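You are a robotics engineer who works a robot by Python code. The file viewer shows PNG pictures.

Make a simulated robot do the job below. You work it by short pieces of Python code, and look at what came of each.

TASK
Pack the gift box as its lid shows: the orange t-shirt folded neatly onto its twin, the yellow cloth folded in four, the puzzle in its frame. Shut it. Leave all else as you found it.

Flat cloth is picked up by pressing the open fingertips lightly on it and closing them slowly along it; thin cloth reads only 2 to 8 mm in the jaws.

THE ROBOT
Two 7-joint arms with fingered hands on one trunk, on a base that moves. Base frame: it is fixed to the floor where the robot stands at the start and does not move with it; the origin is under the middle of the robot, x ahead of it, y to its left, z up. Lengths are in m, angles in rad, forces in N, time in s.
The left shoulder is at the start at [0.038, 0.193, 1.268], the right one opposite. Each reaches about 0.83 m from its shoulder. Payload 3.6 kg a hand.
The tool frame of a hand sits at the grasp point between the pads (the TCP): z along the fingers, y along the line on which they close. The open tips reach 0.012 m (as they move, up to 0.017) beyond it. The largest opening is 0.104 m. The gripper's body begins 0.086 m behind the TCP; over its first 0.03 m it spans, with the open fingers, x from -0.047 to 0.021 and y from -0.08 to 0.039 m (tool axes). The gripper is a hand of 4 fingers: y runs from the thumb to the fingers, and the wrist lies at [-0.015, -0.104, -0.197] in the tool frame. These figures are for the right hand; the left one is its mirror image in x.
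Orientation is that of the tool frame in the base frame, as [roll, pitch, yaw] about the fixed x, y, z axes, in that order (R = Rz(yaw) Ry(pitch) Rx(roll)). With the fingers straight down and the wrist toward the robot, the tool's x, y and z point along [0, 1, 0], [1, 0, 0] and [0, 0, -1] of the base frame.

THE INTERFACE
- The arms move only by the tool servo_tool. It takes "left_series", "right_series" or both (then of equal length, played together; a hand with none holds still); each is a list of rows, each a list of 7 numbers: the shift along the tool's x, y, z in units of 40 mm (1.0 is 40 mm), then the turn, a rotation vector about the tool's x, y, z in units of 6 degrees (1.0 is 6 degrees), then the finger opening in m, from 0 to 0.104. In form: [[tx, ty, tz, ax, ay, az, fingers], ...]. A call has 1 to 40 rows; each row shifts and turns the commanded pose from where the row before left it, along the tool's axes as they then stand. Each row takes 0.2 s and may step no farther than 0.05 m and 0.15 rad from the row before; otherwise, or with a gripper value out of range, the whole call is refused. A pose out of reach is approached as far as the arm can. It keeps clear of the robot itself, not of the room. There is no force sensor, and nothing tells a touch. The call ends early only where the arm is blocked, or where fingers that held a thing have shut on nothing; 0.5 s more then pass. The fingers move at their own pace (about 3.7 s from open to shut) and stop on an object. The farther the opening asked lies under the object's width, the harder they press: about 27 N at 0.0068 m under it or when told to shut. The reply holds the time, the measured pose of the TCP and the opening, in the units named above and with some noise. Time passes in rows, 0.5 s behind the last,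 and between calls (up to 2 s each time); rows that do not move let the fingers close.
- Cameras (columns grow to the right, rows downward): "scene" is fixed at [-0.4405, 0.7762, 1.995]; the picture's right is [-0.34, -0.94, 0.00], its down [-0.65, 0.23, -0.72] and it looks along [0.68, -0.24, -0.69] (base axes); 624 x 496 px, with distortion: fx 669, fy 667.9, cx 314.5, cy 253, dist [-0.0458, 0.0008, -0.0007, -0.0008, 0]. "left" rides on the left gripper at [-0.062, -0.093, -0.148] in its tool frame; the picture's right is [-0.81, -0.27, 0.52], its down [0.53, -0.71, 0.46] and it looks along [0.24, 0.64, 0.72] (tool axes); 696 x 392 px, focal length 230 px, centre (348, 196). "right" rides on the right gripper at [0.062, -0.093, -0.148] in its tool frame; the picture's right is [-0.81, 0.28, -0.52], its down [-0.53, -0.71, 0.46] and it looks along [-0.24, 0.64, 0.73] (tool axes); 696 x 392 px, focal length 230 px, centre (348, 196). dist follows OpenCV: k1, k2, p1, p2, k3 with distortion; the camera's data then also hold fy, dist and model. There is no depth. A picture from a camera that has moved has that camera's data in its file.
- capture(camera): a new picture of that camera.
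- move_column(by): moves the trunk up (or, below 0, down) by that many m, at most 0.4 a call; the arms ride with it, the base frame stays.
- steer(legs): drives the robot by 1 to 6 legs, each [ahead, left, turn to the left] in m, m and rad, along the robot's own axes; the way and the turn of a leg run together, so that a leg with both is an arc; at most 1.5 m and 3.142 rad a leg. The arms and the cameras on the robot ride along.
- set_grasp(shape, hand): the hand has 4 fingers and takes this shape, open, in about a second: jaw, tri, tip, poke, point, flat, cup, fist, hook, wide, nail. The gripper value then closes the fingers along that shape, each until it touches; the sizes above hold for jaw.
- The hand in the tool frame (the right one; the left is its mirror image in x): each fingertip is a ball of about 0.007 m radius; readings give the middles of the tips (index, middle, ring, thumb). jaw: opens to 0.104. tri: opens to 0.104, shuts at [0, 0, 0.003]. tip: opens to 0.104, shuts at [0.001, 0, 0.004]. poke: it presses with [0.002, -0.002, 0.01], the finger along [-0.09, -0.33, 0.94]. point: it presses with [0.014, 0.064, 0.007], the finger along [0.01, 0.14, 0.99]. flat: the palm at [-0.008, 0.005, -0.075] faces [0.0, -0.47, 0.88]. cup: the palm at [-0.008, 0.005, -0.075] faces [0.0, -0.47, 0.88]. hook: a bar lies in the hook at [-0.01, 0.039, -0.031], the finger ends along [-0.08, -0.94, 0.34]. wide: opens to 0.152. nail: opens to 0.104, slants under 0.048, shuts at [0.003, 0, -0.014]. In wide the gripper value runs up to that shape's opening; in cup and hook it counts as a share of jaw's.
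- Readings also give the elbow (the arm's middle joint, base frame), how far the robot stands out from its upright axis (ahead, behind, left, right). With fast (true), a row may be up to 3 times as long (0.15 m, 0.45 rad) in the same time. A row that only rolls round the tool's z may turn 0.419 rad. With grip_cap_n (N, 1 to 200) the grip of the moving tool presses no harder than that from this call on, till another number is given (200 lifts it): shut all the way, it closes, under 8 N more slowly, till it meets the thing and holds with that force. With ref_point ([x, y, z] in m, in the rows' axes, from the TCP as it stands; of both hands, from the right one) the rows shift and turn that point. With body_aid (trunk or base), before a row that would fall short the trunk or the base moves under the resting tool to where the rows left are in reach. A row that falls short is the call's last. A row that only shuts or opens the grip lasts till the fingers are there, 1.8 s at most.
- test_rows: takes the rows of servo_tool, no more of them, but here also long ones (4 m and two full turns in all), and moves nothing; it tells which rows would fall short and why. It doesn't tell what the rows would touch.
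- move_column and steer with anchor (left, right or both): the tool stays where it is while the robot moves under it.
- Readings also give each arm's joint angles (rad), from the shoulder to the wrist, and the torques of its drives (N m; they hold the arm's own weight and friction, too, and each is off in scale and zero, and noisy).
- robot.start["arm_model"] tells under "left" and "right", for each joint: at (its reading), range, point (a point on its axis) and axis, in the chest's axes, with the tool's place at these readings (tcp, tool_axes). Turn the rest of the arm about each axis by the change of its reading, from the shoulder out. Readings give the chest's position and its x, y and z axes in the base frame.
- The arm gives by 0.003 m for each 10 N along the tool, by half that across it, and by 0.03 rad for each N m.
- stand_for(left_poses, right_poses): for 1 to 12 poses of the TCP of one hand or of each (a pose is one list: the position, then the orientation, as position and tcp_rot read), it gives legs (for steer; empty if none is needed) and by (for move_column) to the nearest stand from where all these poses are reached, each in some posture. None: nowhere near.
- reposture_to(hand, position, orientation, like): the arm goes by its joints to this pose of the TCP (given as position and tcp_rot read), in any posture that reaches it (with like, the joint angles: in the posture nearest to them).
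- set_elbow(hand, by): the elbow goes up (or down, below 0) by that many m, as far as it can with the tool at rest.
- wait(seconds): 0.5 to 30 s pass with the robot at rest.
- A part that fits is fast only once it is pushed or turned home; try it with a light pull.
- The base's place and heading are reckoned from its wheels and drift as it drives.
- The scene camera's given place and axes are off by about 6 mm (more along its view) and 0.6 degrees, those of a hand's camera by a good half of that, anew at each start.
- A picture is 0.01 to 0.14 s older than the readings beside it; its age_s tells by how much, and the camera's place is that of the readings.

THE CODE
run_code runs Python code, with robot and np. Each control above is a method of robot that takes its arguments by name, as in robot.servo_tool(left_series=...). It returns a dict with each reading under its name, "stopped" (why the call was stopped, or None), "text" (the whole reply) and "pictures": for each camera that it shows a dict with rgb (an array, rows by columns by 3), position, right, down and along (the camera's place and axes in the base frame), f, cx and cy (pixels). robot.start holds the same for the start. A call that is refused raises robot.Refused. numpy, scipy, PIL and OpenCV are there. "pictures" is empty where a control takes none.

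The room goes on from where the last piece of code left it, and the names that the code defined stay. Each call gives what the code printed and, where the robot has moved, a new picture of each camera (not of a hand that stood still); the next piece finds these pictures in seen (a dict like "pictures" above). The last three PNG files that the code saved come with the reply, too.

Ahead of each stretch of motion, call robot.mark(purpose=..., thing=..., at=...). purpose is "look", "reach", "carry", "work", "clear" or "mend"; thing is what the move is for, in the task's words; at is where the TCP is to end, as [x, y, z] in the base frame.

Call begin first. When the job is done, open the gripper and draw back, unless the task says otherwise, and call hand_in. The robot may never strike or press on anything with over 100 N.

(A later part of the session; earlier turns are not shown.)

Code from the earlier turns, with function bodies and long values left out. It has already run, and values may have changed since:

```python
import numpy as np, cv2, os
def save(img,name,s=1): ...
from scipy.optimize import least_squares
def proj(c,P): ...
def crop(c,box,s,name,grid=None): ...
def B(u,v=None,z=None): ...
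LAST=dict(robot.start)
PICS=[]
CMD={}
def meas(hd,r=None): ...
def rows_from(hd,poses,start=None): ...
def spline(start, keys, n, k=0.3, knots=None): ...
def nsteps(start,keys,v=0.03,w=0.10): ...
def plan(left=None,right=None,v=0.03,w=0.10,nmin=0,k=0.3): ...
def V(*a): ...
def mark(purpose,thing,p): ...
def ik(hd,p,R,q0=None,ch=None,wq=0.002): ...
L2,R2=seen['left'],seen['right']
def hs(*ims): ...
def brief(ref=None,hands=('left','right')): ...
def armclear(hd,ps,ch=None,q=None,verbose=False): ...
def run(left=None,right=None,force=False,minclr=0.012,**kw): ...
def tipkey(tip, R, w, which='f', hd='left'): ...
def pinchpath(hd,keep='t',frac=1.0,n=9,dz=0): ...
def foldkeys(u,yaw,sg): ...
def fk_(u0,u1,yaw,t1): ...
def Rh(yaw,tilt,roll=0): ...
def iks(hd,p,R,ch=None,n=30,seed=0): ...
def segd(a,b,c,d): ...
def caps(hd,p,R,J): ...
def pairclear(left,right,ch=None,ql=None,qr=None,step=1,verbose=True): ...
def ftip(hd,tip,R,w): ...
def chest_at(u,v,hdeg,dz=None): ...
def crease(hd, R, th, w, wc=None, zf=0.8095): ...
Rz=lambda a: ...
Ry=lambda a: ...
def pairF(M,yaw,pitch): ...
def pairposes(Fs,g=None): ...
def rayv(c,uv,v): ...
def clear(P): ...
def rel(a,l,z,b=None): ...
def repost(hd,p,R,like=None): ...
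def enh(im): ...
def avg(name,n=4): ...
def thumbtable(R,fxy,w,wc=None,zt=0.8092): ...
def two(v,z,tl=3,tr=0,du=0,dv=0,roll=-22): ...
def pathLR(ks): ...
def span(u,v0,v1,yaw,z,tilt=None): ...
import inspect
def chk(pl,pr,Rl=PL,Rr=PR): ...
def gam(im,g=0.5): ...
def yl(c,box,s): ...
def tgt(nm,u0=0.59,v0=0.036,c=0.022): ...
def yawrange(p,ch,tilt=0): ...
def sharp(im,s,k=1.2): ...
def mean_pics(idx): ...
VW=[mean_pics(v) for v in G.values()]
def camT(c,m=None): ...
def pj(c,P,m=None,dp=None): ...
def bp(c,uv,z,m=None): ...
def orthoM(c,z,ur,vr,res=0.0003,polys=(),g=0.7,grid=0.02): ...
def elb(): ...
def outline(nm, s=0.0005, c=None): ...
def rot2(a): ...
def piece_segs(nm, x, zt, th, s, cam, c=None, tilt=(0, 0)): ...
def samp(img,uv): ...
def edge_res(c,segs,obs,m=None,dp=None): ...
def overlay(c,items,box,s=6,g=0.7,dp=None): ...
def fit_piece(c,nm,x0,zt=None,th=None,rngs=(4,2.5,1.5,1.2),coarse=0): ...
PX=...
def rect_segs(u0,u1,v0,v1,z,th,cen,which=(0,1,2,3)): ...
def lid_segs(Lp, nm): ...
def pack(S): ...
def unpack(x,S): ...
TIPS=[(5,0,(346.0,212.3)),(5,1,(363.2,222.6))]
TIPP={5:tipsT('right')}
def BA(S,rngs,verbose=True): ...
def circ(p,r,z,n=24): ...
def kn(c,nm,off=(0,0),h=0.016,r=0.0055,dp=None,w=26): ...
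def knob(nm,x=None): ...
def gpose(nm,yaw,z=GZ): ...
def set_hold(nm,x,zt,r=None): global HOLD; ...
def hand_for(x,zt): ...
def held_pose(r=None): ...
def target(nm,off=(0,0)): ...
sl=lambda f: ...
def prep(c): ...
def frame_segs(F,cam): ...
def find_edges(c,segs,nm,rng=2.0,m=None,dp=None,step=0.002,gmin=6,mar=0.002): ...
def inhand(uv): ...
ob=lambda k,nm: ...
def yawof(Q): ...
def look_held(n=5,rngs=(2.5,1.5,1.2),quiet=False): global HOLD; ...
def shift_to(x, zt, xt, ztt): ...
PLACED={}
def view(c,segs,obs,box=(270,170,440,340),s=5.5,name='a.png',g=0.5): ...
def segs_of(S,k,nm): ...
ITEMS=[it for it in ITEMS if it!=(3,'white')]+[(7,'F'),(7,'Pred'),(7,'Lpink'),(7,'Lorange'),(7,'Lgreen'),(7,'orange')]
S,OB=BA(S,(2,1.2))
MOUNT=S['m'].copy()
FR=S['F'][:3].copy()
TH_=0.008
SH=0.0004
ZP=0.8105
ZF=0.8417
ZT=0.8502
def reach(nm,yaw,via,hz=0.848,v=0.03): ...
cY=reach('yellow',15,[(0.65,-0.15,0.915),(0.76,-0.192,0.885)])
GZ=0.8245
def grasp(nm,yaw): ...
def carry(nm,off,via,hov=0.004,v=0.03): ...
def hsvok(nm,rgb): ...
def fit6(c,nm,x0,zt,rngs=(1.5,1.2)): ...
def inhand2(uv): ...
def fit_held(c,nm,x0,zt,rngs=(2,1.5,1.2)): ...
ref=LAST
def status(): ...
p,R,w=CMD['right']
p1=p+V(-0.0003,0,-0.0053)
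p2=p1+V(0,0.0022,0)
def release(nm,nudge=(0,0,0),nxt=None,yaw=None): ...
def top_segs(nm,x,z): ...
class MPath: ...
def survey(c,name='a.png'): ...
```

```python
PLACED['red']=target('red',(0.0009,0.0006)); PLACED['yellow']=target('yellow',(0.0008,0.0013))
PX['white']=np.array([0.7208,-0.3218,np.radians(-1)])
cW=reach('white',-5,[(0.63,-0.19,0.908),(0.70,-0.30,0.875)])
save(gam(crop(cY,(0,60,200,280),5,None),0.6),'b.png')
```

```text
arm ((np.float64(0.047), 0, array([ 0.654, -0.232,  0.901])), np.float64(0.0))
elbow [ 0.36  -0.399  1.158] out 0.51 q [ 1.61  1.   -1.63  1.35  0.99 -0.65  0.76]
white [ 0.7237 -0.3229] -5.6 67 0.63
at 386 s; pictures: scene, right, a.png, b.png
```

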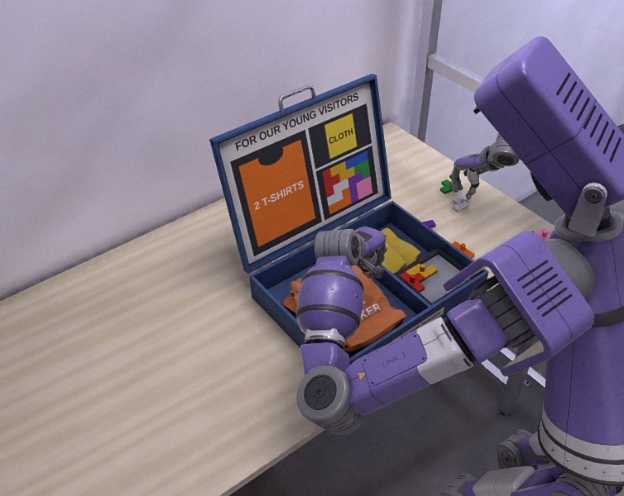

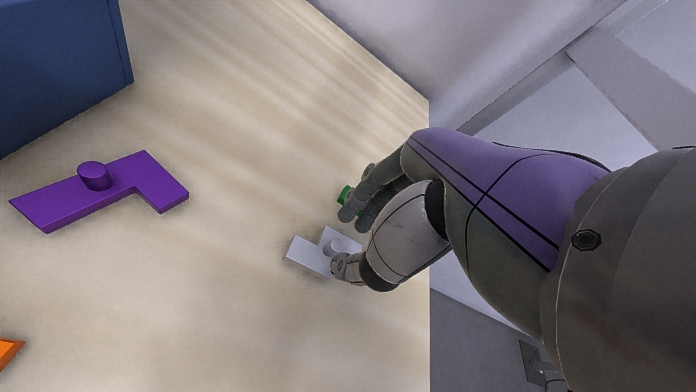

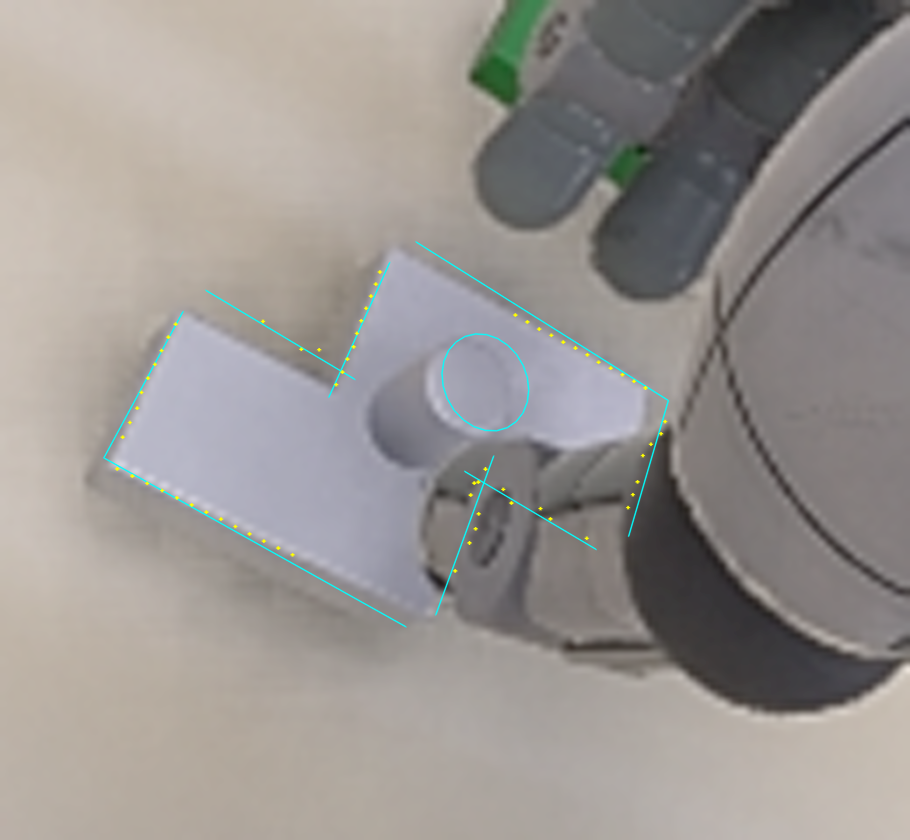

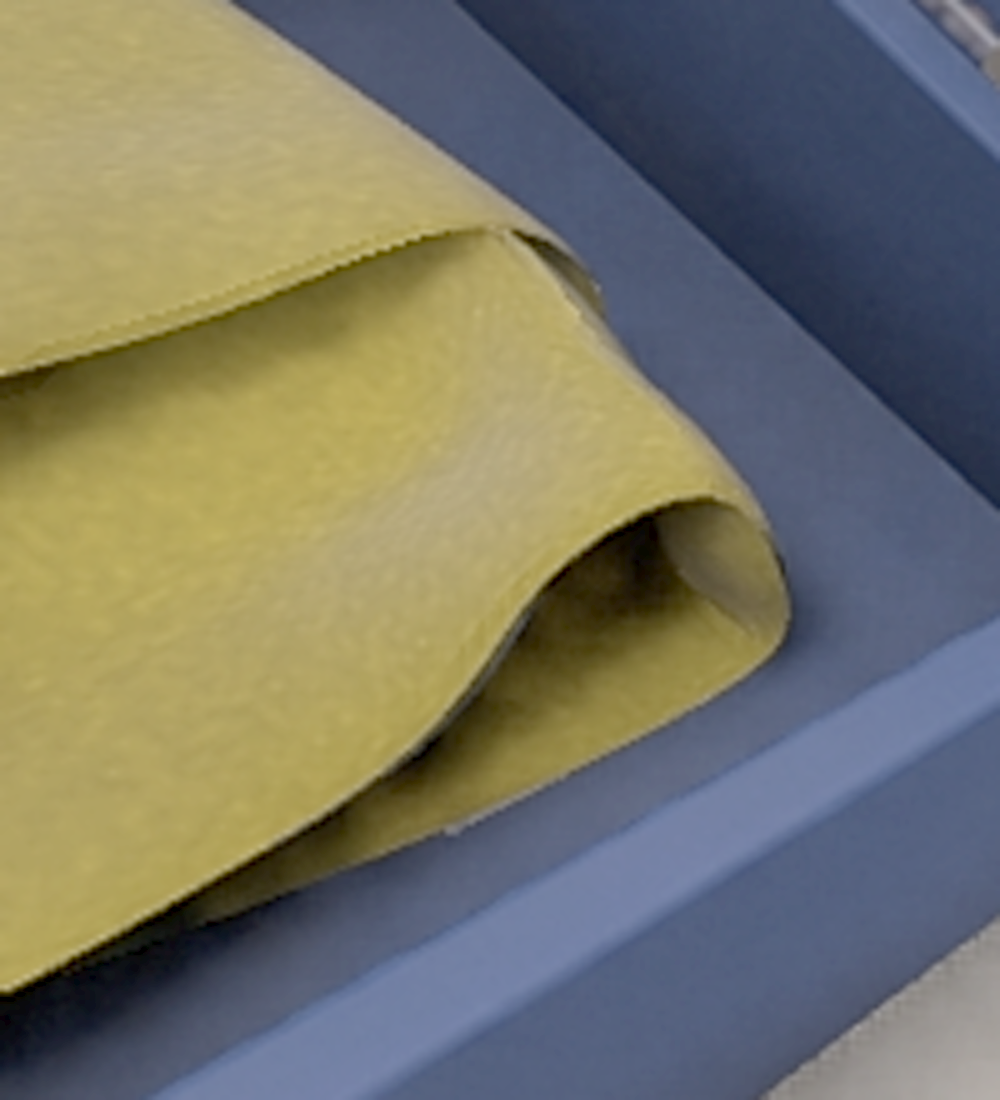

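```python
_ps=piece_segs
def piece_segs(nm,x,zt,th,s,cam,c=None,tilt=(0,0)): return _ps(nm,x,zt,0 if nm=='white' else th,s+(0.0002 if nm=='white' else 0),cam,c,tilt)
_fe2=find_edges
HM3=np.array([(327,250),(340,248),(360,248),(362,232),(335,226),(333,210),(350,180),(400,130),(696,122),(696,392),(555,392),(470,290),(380,296),(336,283),(327,270)],np.float32)
def find_edges(c,segs,nm,rng=2.0,m=None,dp=None,step=0.002,gmin=6,mar=0.002):
    if nm!='white': return _fe2(c,segs,nm,rng,m,dp,step,gmin,mar)
    img=prep(c); obs=[]; ts=np.arange(-rng-.5,rng+.51,0.25)
    for i,(A,Bq,n) in enumerate(segs):
        L=np.linalg.norm(Bq-A); f=np.arange(mar,L-mar,step)/L; P=A+f[:,None]*(Bq-A); uv=pj(c,P,m,dp); e=pj(c,[A,Bq],m,dp); t=(e[1]-e[0])/np.linalg.norm(e[1]-e[0]); nn=np.array([-t[1],t[0]])
        if (pj(c,P[0]+0.001*n,m,dp)[0]-uv[0])@nn<0: nn=-nn
        pr=samp(img,uv[:,None]+ts[None,:,None]*nn)[...,2]; g=(pr[:,:-2]-pr[:,2:])*2; k=g.argmax(1)
        for j in range(len(f)):
            kk=k[j]
            if kk in (0,g.shape[1]-1) or g[j,kk]<5 or not(3<uv[j,0]<692 and 3<uv[j,1]<388) or cv2.pointPolygonTest(HM3,(float(uv[j,0]),float(uv[j,1])),False)>0: continue
            a,b,d=g[j,kk-1:kk+2]; q=uv[j]+nn*(ts[kk+1]+0.25*0.5*(a-d)/(a-2*b+d)); obs.append((i,q[0],q[1],f[j]))
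    return np.array(obs).reshape(-1,4)
x,segs,obs,r=fit_piece(cW,'white',[0.7208,-0.3218,np.radians(-1)],rngs=(3,2,1.5,1.2)); print(x,np.degrees(x[2]),len(obs),r.std()); PX['white']=x
save(overlay(cW,[(segs,obs),(circ(knob('white'),0.006,ZP+0.016),None)],np.array((270,190,400,310)),7),'a.png')
x,segs,obs,r=fit_piece(cY,'green',[0.793,-0.343,np.radians(-98)],rngs=(6,4,2.5,1.5,1.2)); print(x,np.degrees(x[2]),len(obs),r.std()); PX['green']=x
save(overlay(cY,[(segs,obs),(circ(knob('green'),0.006,ZP+0.016),None)],np.array((400,325,490,392)),9),'b.png')
```

```text
[ 0.7221 -0.3208 -0.0343] -1.9624784510711102 68 0.09355526328263904
[ 0.7942 -0.3447 -1.7119] -98.08327314202958 53 0.14150934717320524
at 386 s; pictures: a.png, b.png
```

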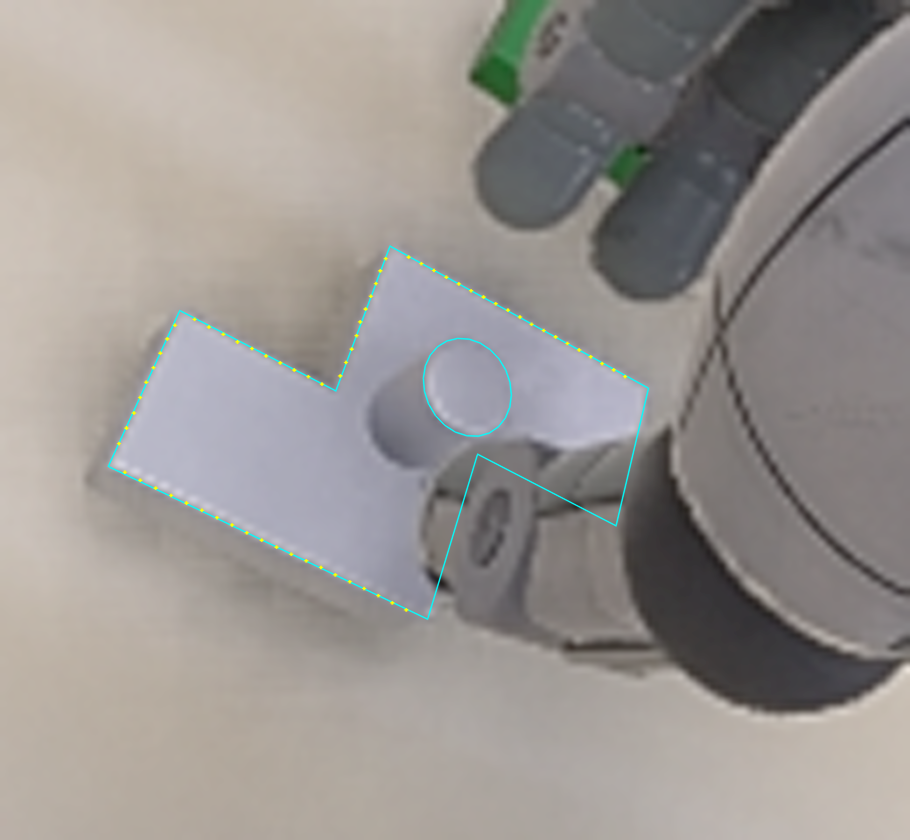

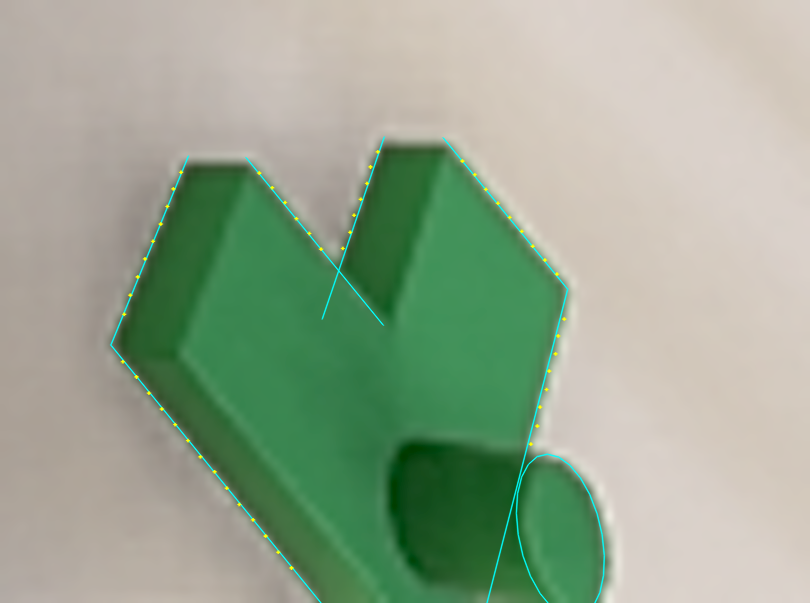

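```python
c,rs,n=grasp('white',-5)
if LAST['right_width']>0.002 and rs<0.5 and n>20:
    c,x,zt=carry('white',(-0.002,-0.002),[(0.68,-0.265,0.895),(0.61,-0.16,0.918),(0.545,-0.06,0.912)])
    print('kin',(np.r_[held_pose()[0][:2],yawof(held_pose()[1])]-target('white'))*[1000,1000,57.3])
```

```text
gripped w 0.0041 moved [ 0.2 -0.4 -1. ] 32 0.14 [[0.0086, 0.007, 0.0041], [-0.0087, 0.0081, 0.0042], [-0.0244, -0.0075, -0.0613], [-0.0001, -0.0107, 0.0032]]
over wall 0.014 arm ((np.float64(0.048), 0, array([ 0.652, -0.225,  0.908])), np.float64(0.0)) pair 0.109
elbow [ 0.429 -0.296  1.101] out 0.4 q [ 1.52  0.56 -1.7   2.23  0.41 -1.62  1.72]
w 0.0046
white off target mm [-0.5 -2. ] deg -4.5 bottom over floor 11.9 | vs hold [ 0.3 -0.2] -4.6 n 32 rms 0.07
kin [-0.7492 -1.8033  0.1618]
at 394 s; pictures: scene, right, b.png, a.png
```

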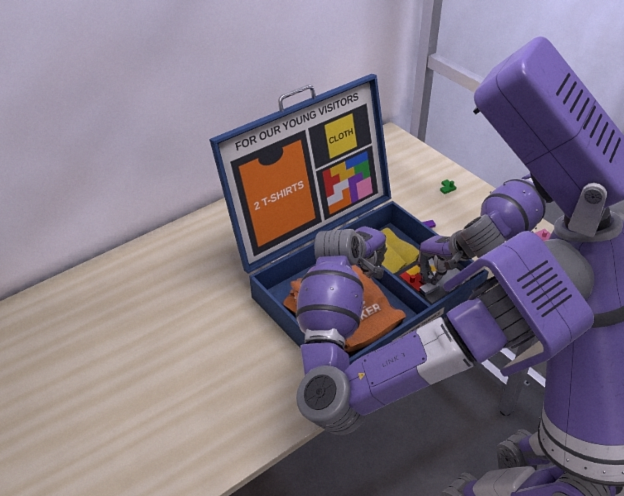

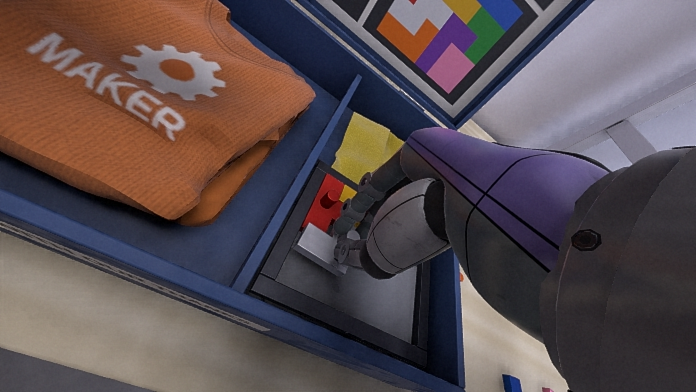

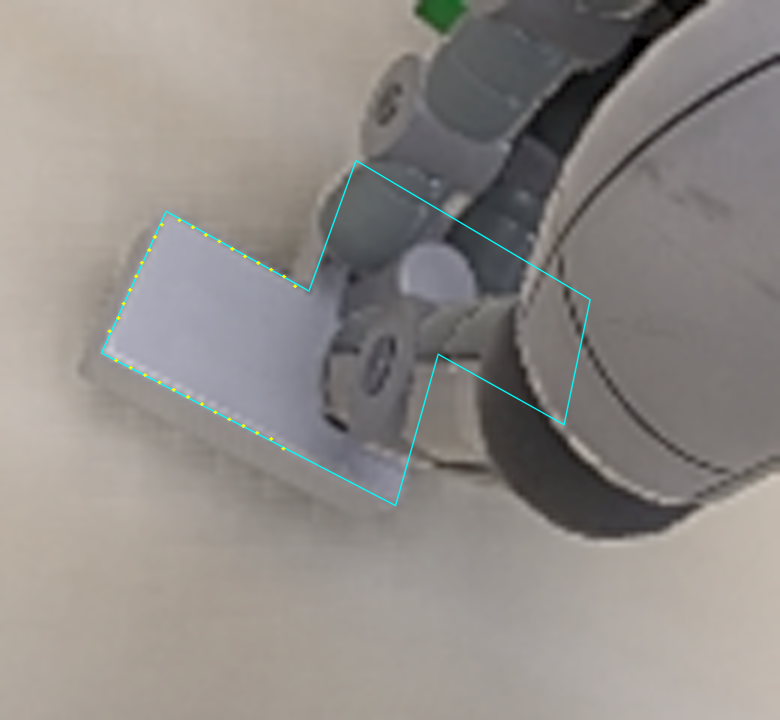

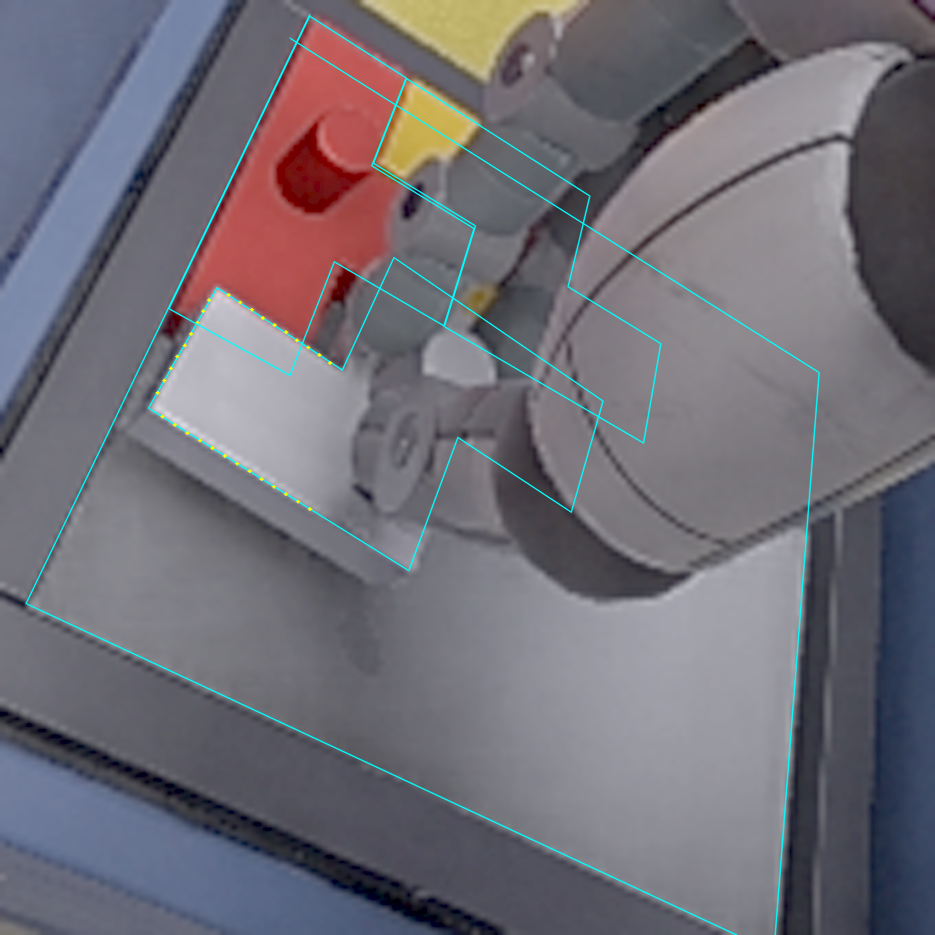

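```python
c=avg('right',10); hp,hQ=held_pose()
HM3=np.array([(331,250),(333,236),(335,226),(333,210),(350,180),(400,130),(696,122),(696,392),(555,392),(470,290),(380,290),(352,268),(336,264),(331,258)],np.float32)
y,sg,o6,r=fit6(c,'white',x,hp[2],(2,1.5,1.2)); print((y[:3]-target('white'))*[1000,1000,57.3],(y[3]-hp[2])*1000,np.degrees(y[4:]),r.std(),len(r))
bot=[(A-V(0,0,TH_),Bq-V(0,0,TH_),n) for A,Bq,n in sg]
im1=overlay(c,[(sg,o6),(bot,None),(circ(y[:2]-0.016*y[4:],0.006,y[3]+0.016),None)],np.array((285,205,375,290)),9,0.45)
im0=enh(gam(crop(c,(285,205,375,290),9,None),0.45))
save(hs(im0,im1),'a.png'); print(LAST['right_fingertips'])
```

```text
[-0.6514 -1.9507 -4.3969] 0.40563068886612097 [-0.203  -0.0336] 0.25256914397331526 39
[[0.0085, 0.0072, 0.0044], [-0.0092, 0.0093, 0.004], [-0.0254, -0.0049, -0.0645], [-0.0001, -0.0107, 0.0032]]
at 394 s; pictures: a.png
```

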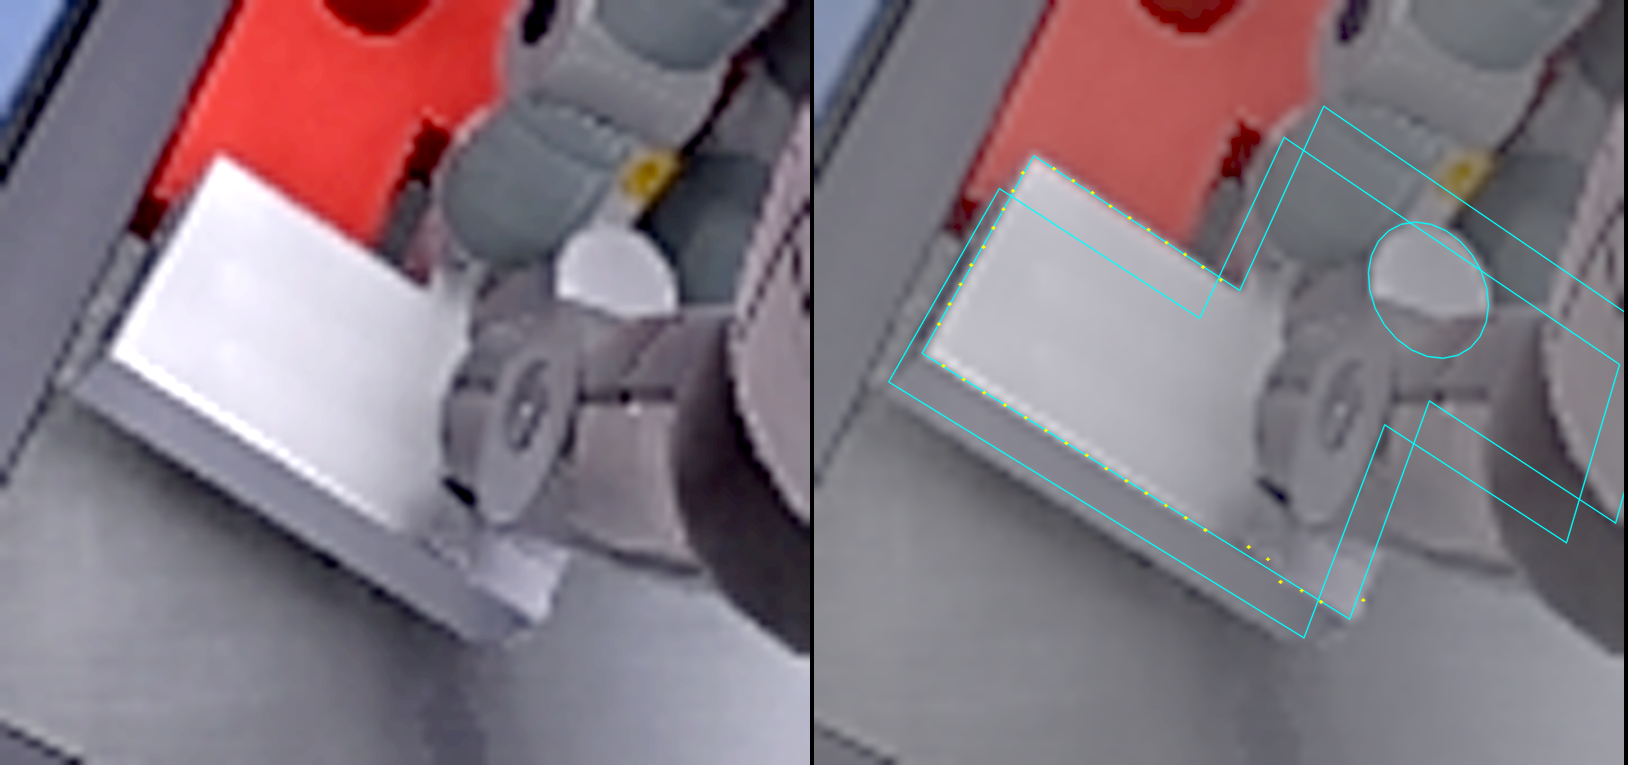

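```python
set_hold('white',x,hp[2])
k1=shift_to(x,zt,target('white',(-0.002,-0.0022)),ZT+TH_+0.002); k2=shift_to(x,zt,target('white',(-0.002,-0.0022)),ZF+TH_+0.001)
ref=LAST
run(right=spline(CMD['right'],[k1,k2],7,knots=[0,3,7])); brief(ref,('right',))
c,x,zt,segs,obs=look_held(5); view(c,segs,obs,(275,180,415,320),6.5)
```

```text
right [0.5201 0.0041 0.8647] err [ 0.9  0.2 -0.2] w 0.0046 F [-0.6 -0.8  0.9] tipz [0.8533 0.8534 0.9222 0.8545]
white off target mm [-2.2 -2.4] deg -0.3 bottom over floor 1.4 | vs hold [ 0.1 -0.2] -0.0 n 39 rms 0.26
at 395 s; pictures: scene, right, a.png
```

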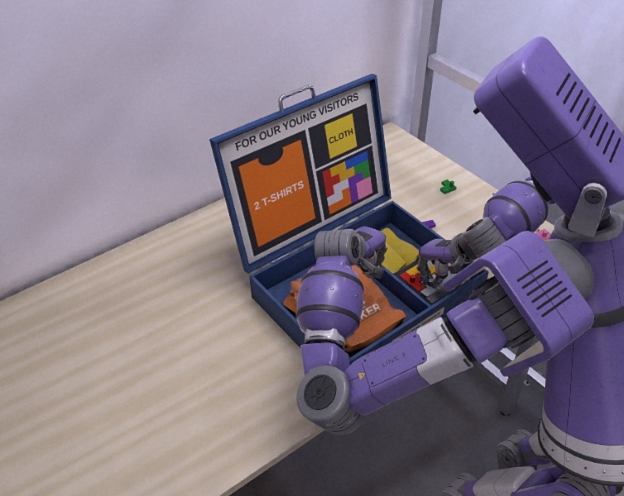

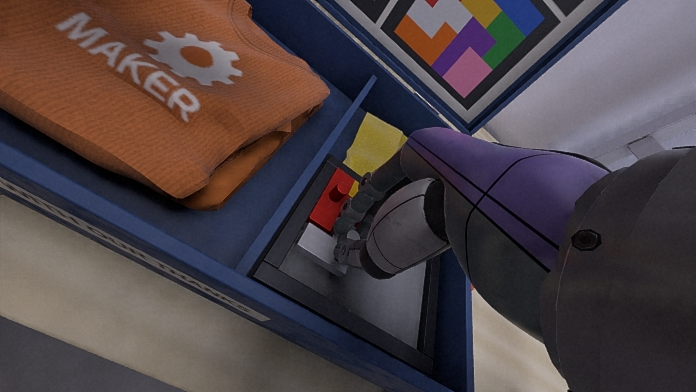

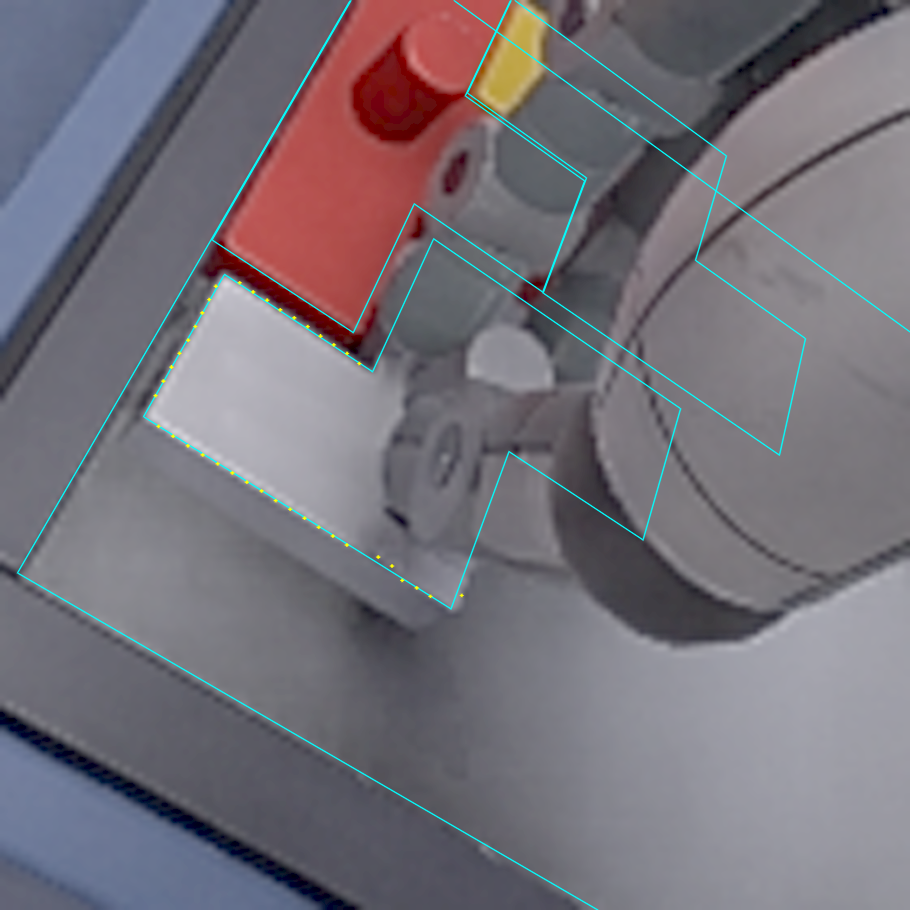

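```python
l4=avg('left',6); pT,RT_=meas('right')
def sideview(c,p,R,x0,res=0.0002,yr=(-0.08,0.07),zr=(-0.10,0.03)):
    ys=np.arange(yr[0],yr[1],res); zs=np.arange(zr[0],zr[1],res); Y,Z=np.meshgrid(ys,zs); P=p+np.stack([np.full(Y.size,x0),Y.ravel(),Z.ravel()],1)@R.T
    uv=proj(c,B(P)).astype(np.float32); im=gam(cv2.remap(c['rgb'],uv[:,0].reshape(Y.shape),uv[:,1].reshape(Y.shape),cv2.INTER_CUBIC),0.7)
    for y in np.arange(-0.07,0.07,0.01):
        cv2.putText(im,'%d'%round(y*1000),(int((y-yr[0])/res)-8,12),0,.4,(0,255,255),1)
        for z in np.arange(-0.09,0.03,0.01): cv2.drawMarker(im,(int((y-yr[0])/res),int((z-zr[0])/res)),(0,255,255),cv2.MARKER_CROSS,5,1)
    for z in np.arange(-0.09,0.03,0.01): cv2.putText(im,'%d'%round(z*1000),(0,int((z-zr[0])/res)+4),0,.4,(0,255,255),1)
    return im
iL=[i for i,(n,c_,L) in enumerate(PICS) if n=='left' and 340<L['t']<341]
Lr=PICS[iL[-1]][2]; cl=mean_pics(iL); p2,R2=meas('right',Lr)
save(hs(sideview(l4,pT,RT_,0.004),sideview(cl,p2,R2,0.003)),'b.png')
c,_=release('white',(0.0034,0.0027,-0.0010),(0.545,-0.085,0.914),yaw=25)
```

```text
Traceback (most recent call last):
  File "code178", line 11, in <module>
    Lr=PICS[iL[-1]][2]; cl=mean_pics(iL); p2,R2=meas('right',Lr)
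            ~~^^^^
IndexError: list index out of range
at 395 s; pictures: none, as the robot has not moved
```

```python
iL=[i for i,(n,c_,L) in enumerate(PICS) if n=='left' and 339<L['t']<342]
ims=[sideview(l4,pT,RT_,0.004)]
if iL:
    Lr=PICS[iL[-1]][2]; cl=mean_pics(iL); p2,R2=meas('right',Lr); ims.append(sideview(cl,p2,R2,0.003))
save(hs(*ims),'b.png')
c,_=release('white',(0.0034,0.0027,-0.0010),(0.545,-0.085,0.914),yaw=20)
```

```text
red [-0.4  0.4  0. ] 81 0.3
   yellow [ 0.7  1.2 -0.1] 86 0.53
   white [0.4 0.7 0.5] 58 0.4
at 399 s; pictures: scene, right, b.png, a.png
```

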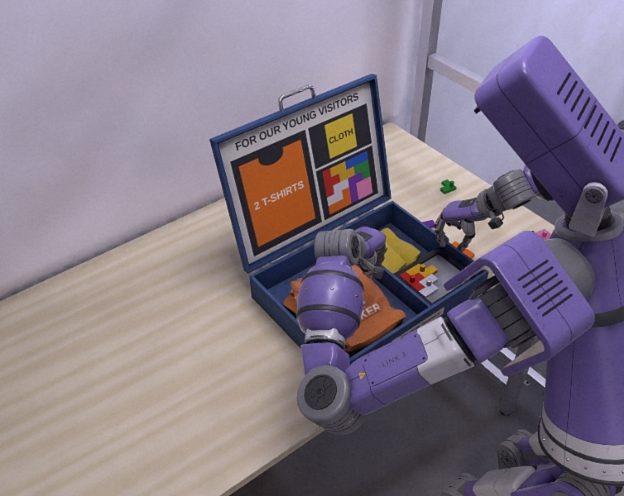

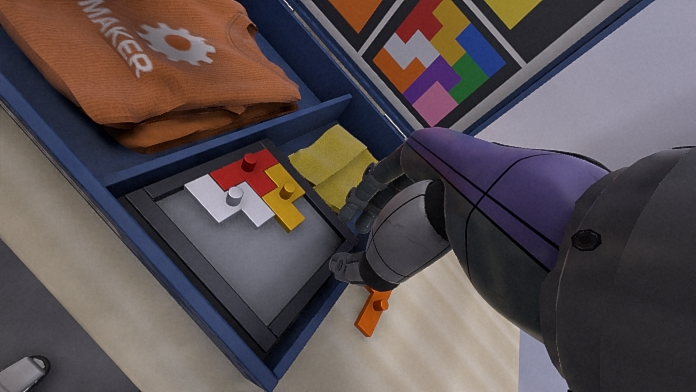

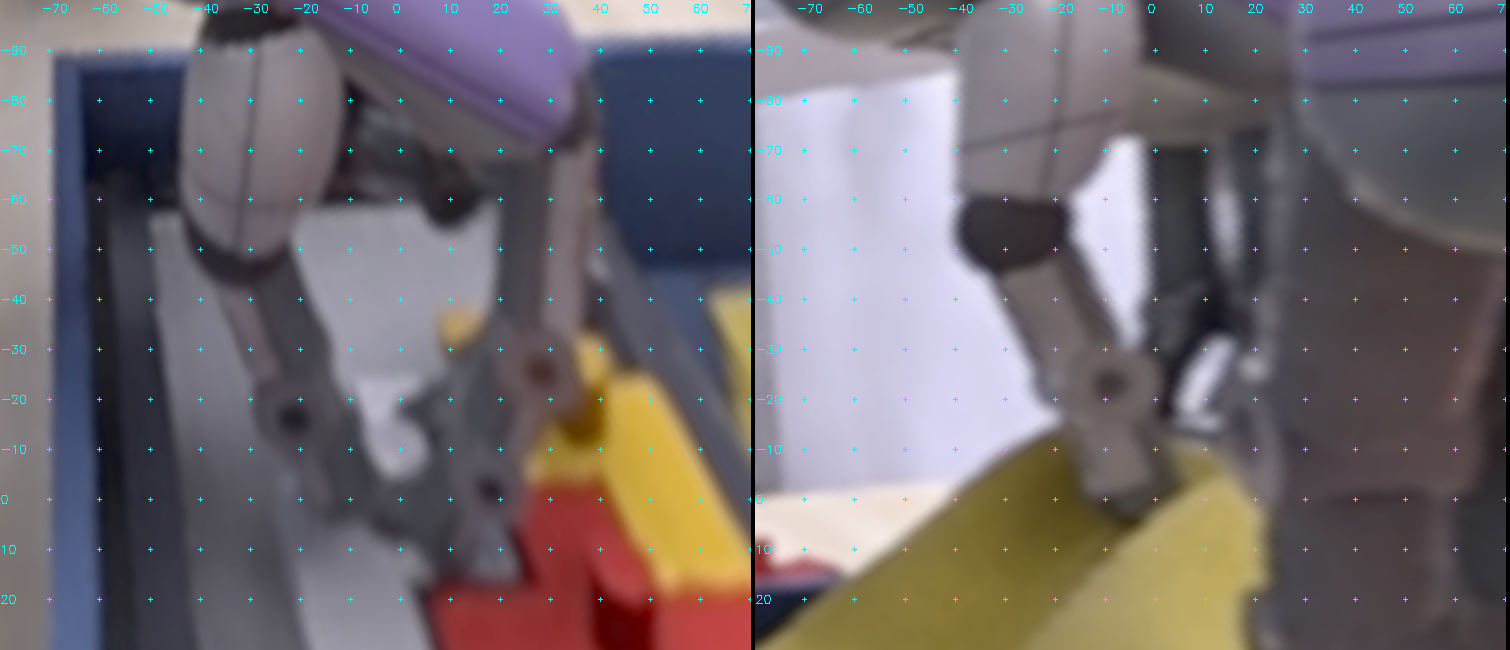

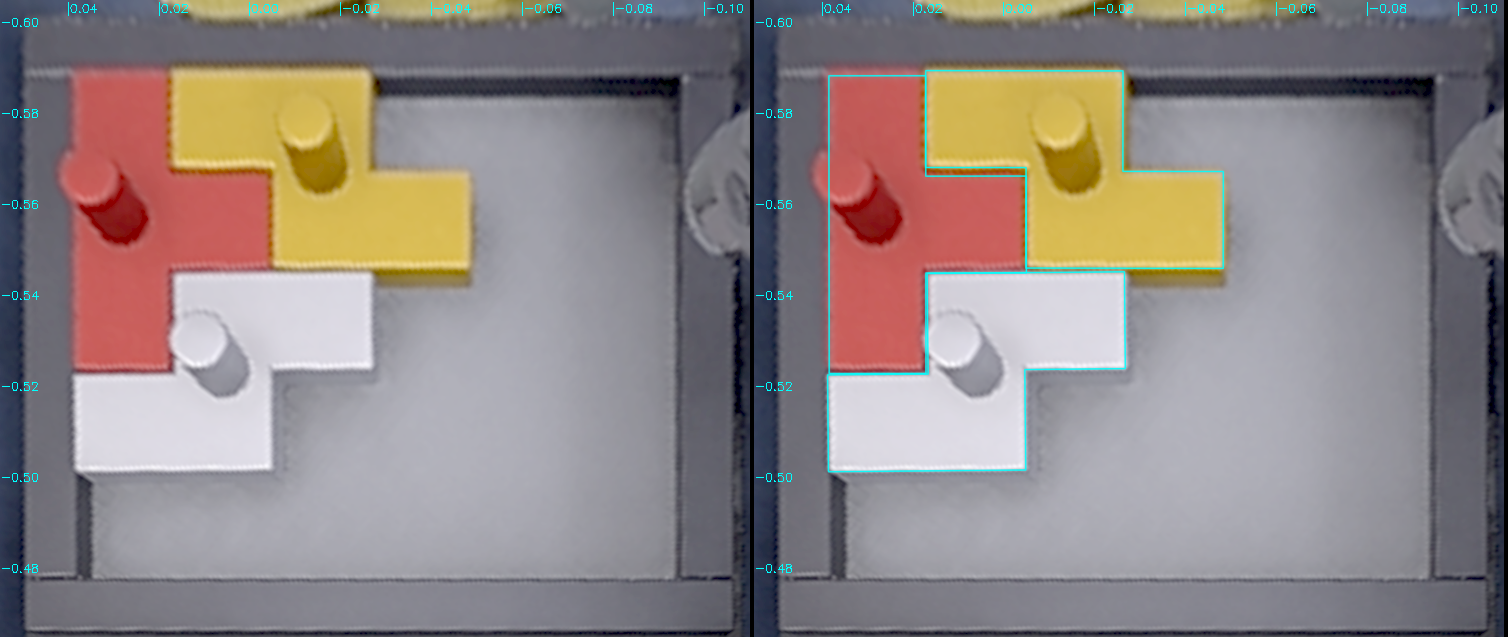

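```python
PLACED['red']=target('red',(0.0008,0.0005)); cS=c
print('rim inner',bp(cS,[(110,187),(268,378)],0.879))
def tpath(keys,n=None):
    ps=spline(CMD['right'],keys,n or min(40,max(8,nsteps(CMD['right'],keys,0.04,0.14))))
    return robot.test_rows(right_series=rows_from('right',ps))['text'].split('\n')[0]
for y in (120,135,145,155):
    p,R=gpose('orange',y); q=None
    for yy in np.linspace(20,y,8): q,e,J=ik('right',p,Rh(yy,0,0),q)
    print(y,q.round(2),e.round(4),J[3].round(2),tpath([(p+V(0,0,0.08),Rh(y*.6,0,0),0.02),(p+V(0,0,0.03),R,0.02),(p,R,0.02)]))
for y in (-35,-45,-55):
    p=V(0.4895,0.0055,0.864); q=None
    for yy in np.linspace(20,y,8): q,e,J=ik('right',p,Rh(yy,0,0),q)
    print(y,q.round(2),e.round(4),J[3].round(2),tpath([(p+V(0,0,0.04),Rh(y*.7,0,0),0.02),(p,Rh(y,0,0),0.02)]))
```

```text
rim inner [[ 0.4598  0.0422  0.879 ]
 [ 0.4547 -0.1106  0.879 ]]
120 [ 1.59  0.8  -1.64  1.22  2.11 -1.29 -1.87] 0.0 [ 0.4  -0.36  1.14] every row is in reach
135 [ 1.61  0.71 -1.65  1.12  2.06 -1.45 -2.07] 0.0 [ 0.42 -0.33  1.14] every row is in reach
145 [ 1.62  0.65 -1.66  1.07  2.02 -1.54 -2.2 ] 0.0 [ 0.43 -0.32  1.13] every row is in reach
155 [ 1.64  0.6  -1.69  1.04  1.97 -1.61 -2.33] 0.0 [ 0.44 -0.31  1.14] every row is in reach
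-35 [ 1.56  0.33 -1.81  2.13  0.64 -1.99  2.41] 0.0 [ 0.46 -0.23  1.1 ] every row is in reach
-45 [ 1.64  0.26 -1.86  2.07  0.81 -1.99  2.63] 0.0 [ 0.47 -0.21  1.12] every row is in reach
-55 [ 1.67  0.21 -1.88  2.    0.95 -1.99  2.81] 0.0 [ 0.47 -0.19  1.13] every row is in reach
at 399 s; pictures: scene
```

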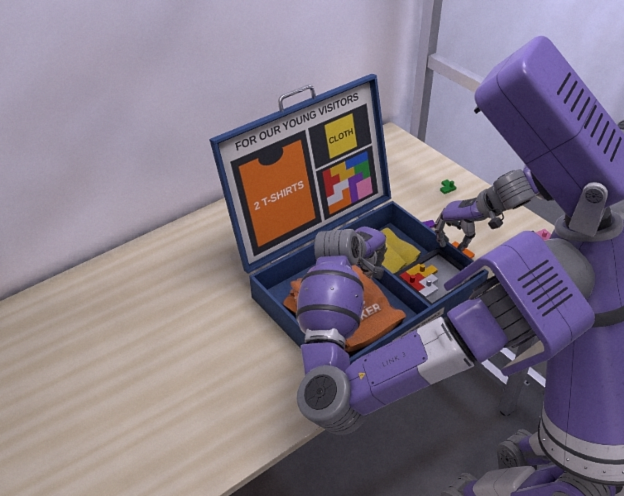

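```python
p,R=gpose('orange',155,0.848)
ks=[(V(0.562,-0.13,0.912),Rh(75,0,0),0.026),(V(0.580,-0.178,0.895),Rh(128,0,0),0.026),(p+V(0,0,0.015),Rh(150,0,0),0.026),(p,R,0.026)]
P=plan(right=ks,v=0.03,w=0.115); print(len(P['right']),armclear('right',P['right'][::2]))
mark('reach','orange puzzle piece',np.r_[p[:2],GZ]); run(minclr=0.0,**P); elb()
nm='orange'; c=avg('right',5); x,segs,obs,r=fit_piece(c,nm,PX[nm],rngs=(4,2.5,1.5,1.2)); print(nm,x[:2],np.degrees(x[2]).round(1),len(obs),r.std().round(2),(x-PX[nm])*[1000,1000,57.3]); PX[nm]=x
save(overlay(c,[(segs,obs),(circ(knob(nm),0.006,ZP+0.016),None)],np.array((270,190,400,310)),7),'a.png'); cO=c
```

```text
29 ((np.float64(0.044), 0, array([ 0.556, -0.115,  0.913])), np.float64(0.0001))
elbow [ 0.437 -0.315  1.153] out 0.42 q [ 1.7   0.63 -1.74  1.1   2.03 -1.61 -2.31]
orange [ 0.5908 -0.1798] 93.3 73 0.34 [ 0.7164 -2.5913  0.0747]
at 406 s; pictures: scene, right, a.png
```

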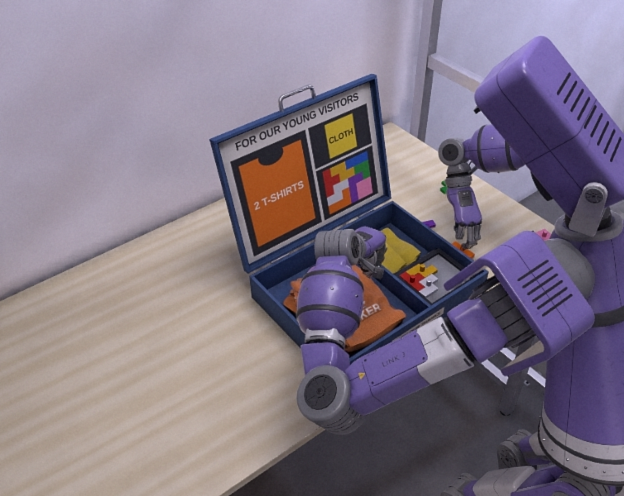

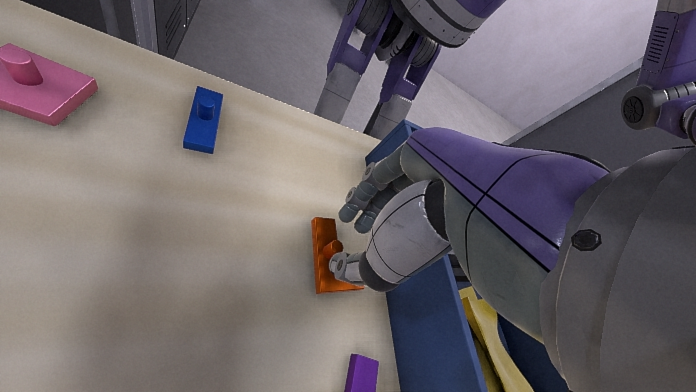

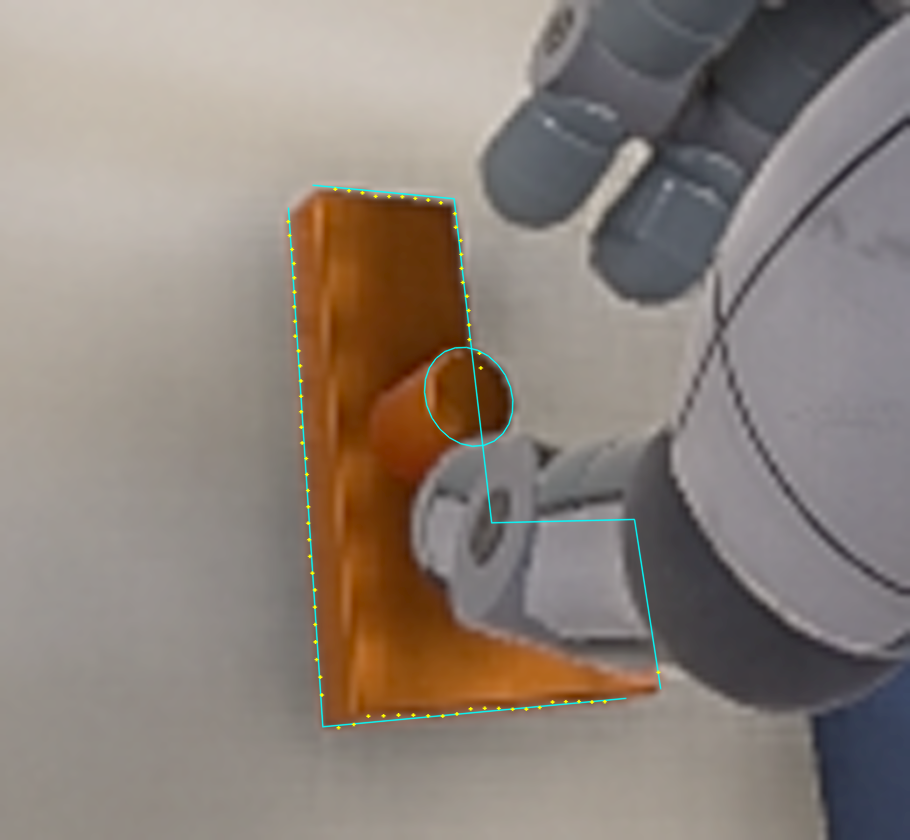

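```python
x,segs,obs,r=fit_piece(cO,'pink',[0.488,-0.397,np.radians(-8)],rngs=(8,6,4,2.5,1.5)); print(x,np.degrees(x[2]),len(obs),r.std()); PX['pink']=x
save(overlay(cO,[(segs,obs),(circ(knob('pink'),0.006,ZP+0.016),None)],np.array((0,30,120,140)),7),'a.png')
S0_=dict(S); M0_=MOUNT.copy()
for c_ in (cO,cY,cW,cS):
    S['d%d'%len(VW)]=np.zeros(6); VW.append(c_)
ITEMS+=[(8,'orange'),(8,'blue'),(8,'purple'),(9,'purple'),(10,'purple'),(10,'orange'),(11,'F'),(11,'orange'),(11,'Lpink'),(11,'Lorange'),(11,'Lgreen'),(9,'Lpink')]
exec(inspect.getsource(BA).replace('[.0005]*3,[.002]*3','[.0007]*3,[.002]*3'))
S,OB=BA(S,(3.5,2,1.2))
for k in S: print(k,(S[k]*1000).round(1))
```

```text
[ 0.4887 -0.3937 -0.1784] -10.22195639894811 48 0.4444390597744644
Traceback (most recent call last):
  File "code182", line 7, in <module>
    exec(inspect.getsource(BA).replace('[.0005]*3,[.002]*3','[.0007]*3,[.002]*3'))
         ~~~~~~~~~~~~~~~~~^^^^
OSError: could not get source code
at 406 s; pictures: a.png
```

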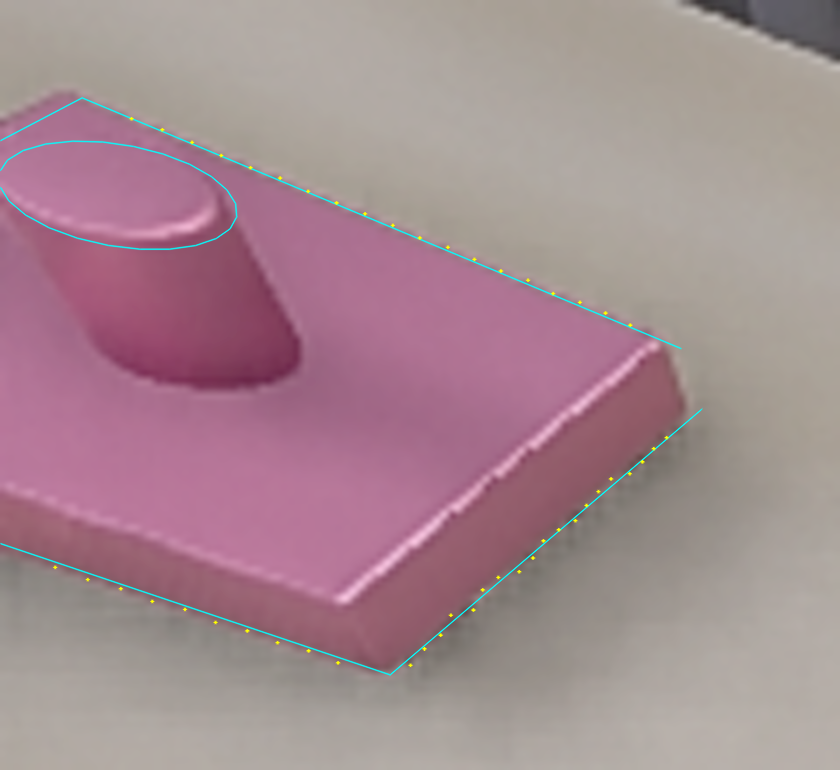

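```python
def BA(S,rngs,verbose=True):
    for rng in rngs:
        OB=[]
        for k,nm in ITEMS:
            sg,cn=segs_of(S,k,nm); ob=find_edges(VW[k],sg,cn,rng,S['m'],S['d%d'%k],step=0.004 if nm[0] in 'LF' else 0.003,gmin=10)
            if nm=='F' and k==0: ob=ob[(ob[:,0]==2)] if len(ob) else ob
            if nm=='F' and k==11: ob=ob[((ob[:,0]==0)|(ob[:,0]==3)|((ob[:,0]==1)&(ob[:,3]<0.45)))]
            OB.append(ob)
        def f(x):
            s=unpack(x,S); r=[edge_res(VW[k],segs_of(s,k,nm)[0],ob,s['m'],s['d%d'%k])*0.5 for (k,nm),ob in zip(ITEMS,OB) if len(ob)]
            r+=[s['m']/np.r_[[.004]*3,[.006]*3]*0.3]+[s['d%d'%k]/np.r_[[.0007]*3,[.002]*3]*0.3 for k in range(len(VW))]
            r+=[(pj(VW[k],TIPP[k][i],s['m'],s['d%d'%k])[0]-uv)*0.5 for k,i,uv in TIPS]+[(pack(s)-pack(S))*2]
            return np.concatenate(r)
        sol=least_squares(f,pack(S),loss='soft_l1',f_scale=0.3,x_scale='jac',max_nfev=8); S=unpack(sol.x,S)
        if verbose: print(rng,'n',sum(map(len,OB)),'rms',np.sqrt(np.mean(sol.fun[:sum(map(len,OB))]**2)*4).round(3),'mount',(S['m']*1000).round(1),'g',(S['g']*1000).round(2))
    return S,OB
S['d8'][:2]=[-0.0007,0.0024]
S,OB=BA(S,(3,1.5))
for k in S: print(k,(S[k]*1000).round(1))
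```

```text
3 n 2389 rms 0.338 mount [-1.4  0.3  4.5 -5.7 -6.6 -5.2] g [810.61   8.24  22.04   0.43]
1.5 n 2385 rms 0.239 mount [-1.1  1.1  5.8 -4.  -6.2 -5.8] g [810.21   8.47  22.01   0.47]
m [-1.1  1.1  5.8 -4.  -6.2 -5.8]
g [810.2   8.5  22.    0.5]
F [534.6 -28.6   1.9 111.4 133.2 849.3 840.9]
L [818.6 -45.  932.1 265.9   0.9  23.6]
red [ 586.  -309.9 1091. ]
orange [ 590.6 -177.7 1626.9]
blue [ 473.8 -298.  1620.6]
purple [ 700.  -171.2 -352.1]
white [ 720.8 -321.9  -56.5]
d0 [-0.2  0.1  0.1  0.4  0.7  1. ]
d1 [0.2 0.2 0.2 0.1 1.2 0.3]
d2 [-0.1 -0.2  0.   0.8  0.5  0. ]
d3 [-0.6 -0.4  0.1  0.6 -1.7  0.2]
d4 [0.1 0.1 0.3 0.3 0.8 0.6]
d5 [-0.2  0.3 -0.3  0.5 -1.2 -1.1]
d6 [ 0.2  0.2 -0.  -0.   0.3 -0.3]
d7 [ 0.1 -0.  -0.1  0.2  0.3 -0.2]
Pred [557.5  21.  -13.2]
d8 [-0.1  1.   0.1  0.8  0.6  0.1]
d9 [-0.1 -0.1 -0.2 -0.2 -0.7 -0.1]
d10 [-0.3  0.1 -0.3 -0.5  0.7  0.3]
d11 [ 0.2  0.2  0.  -0.3 -0.  -0.1]
at 406 s; pictures: none, as the robot has not moved
```

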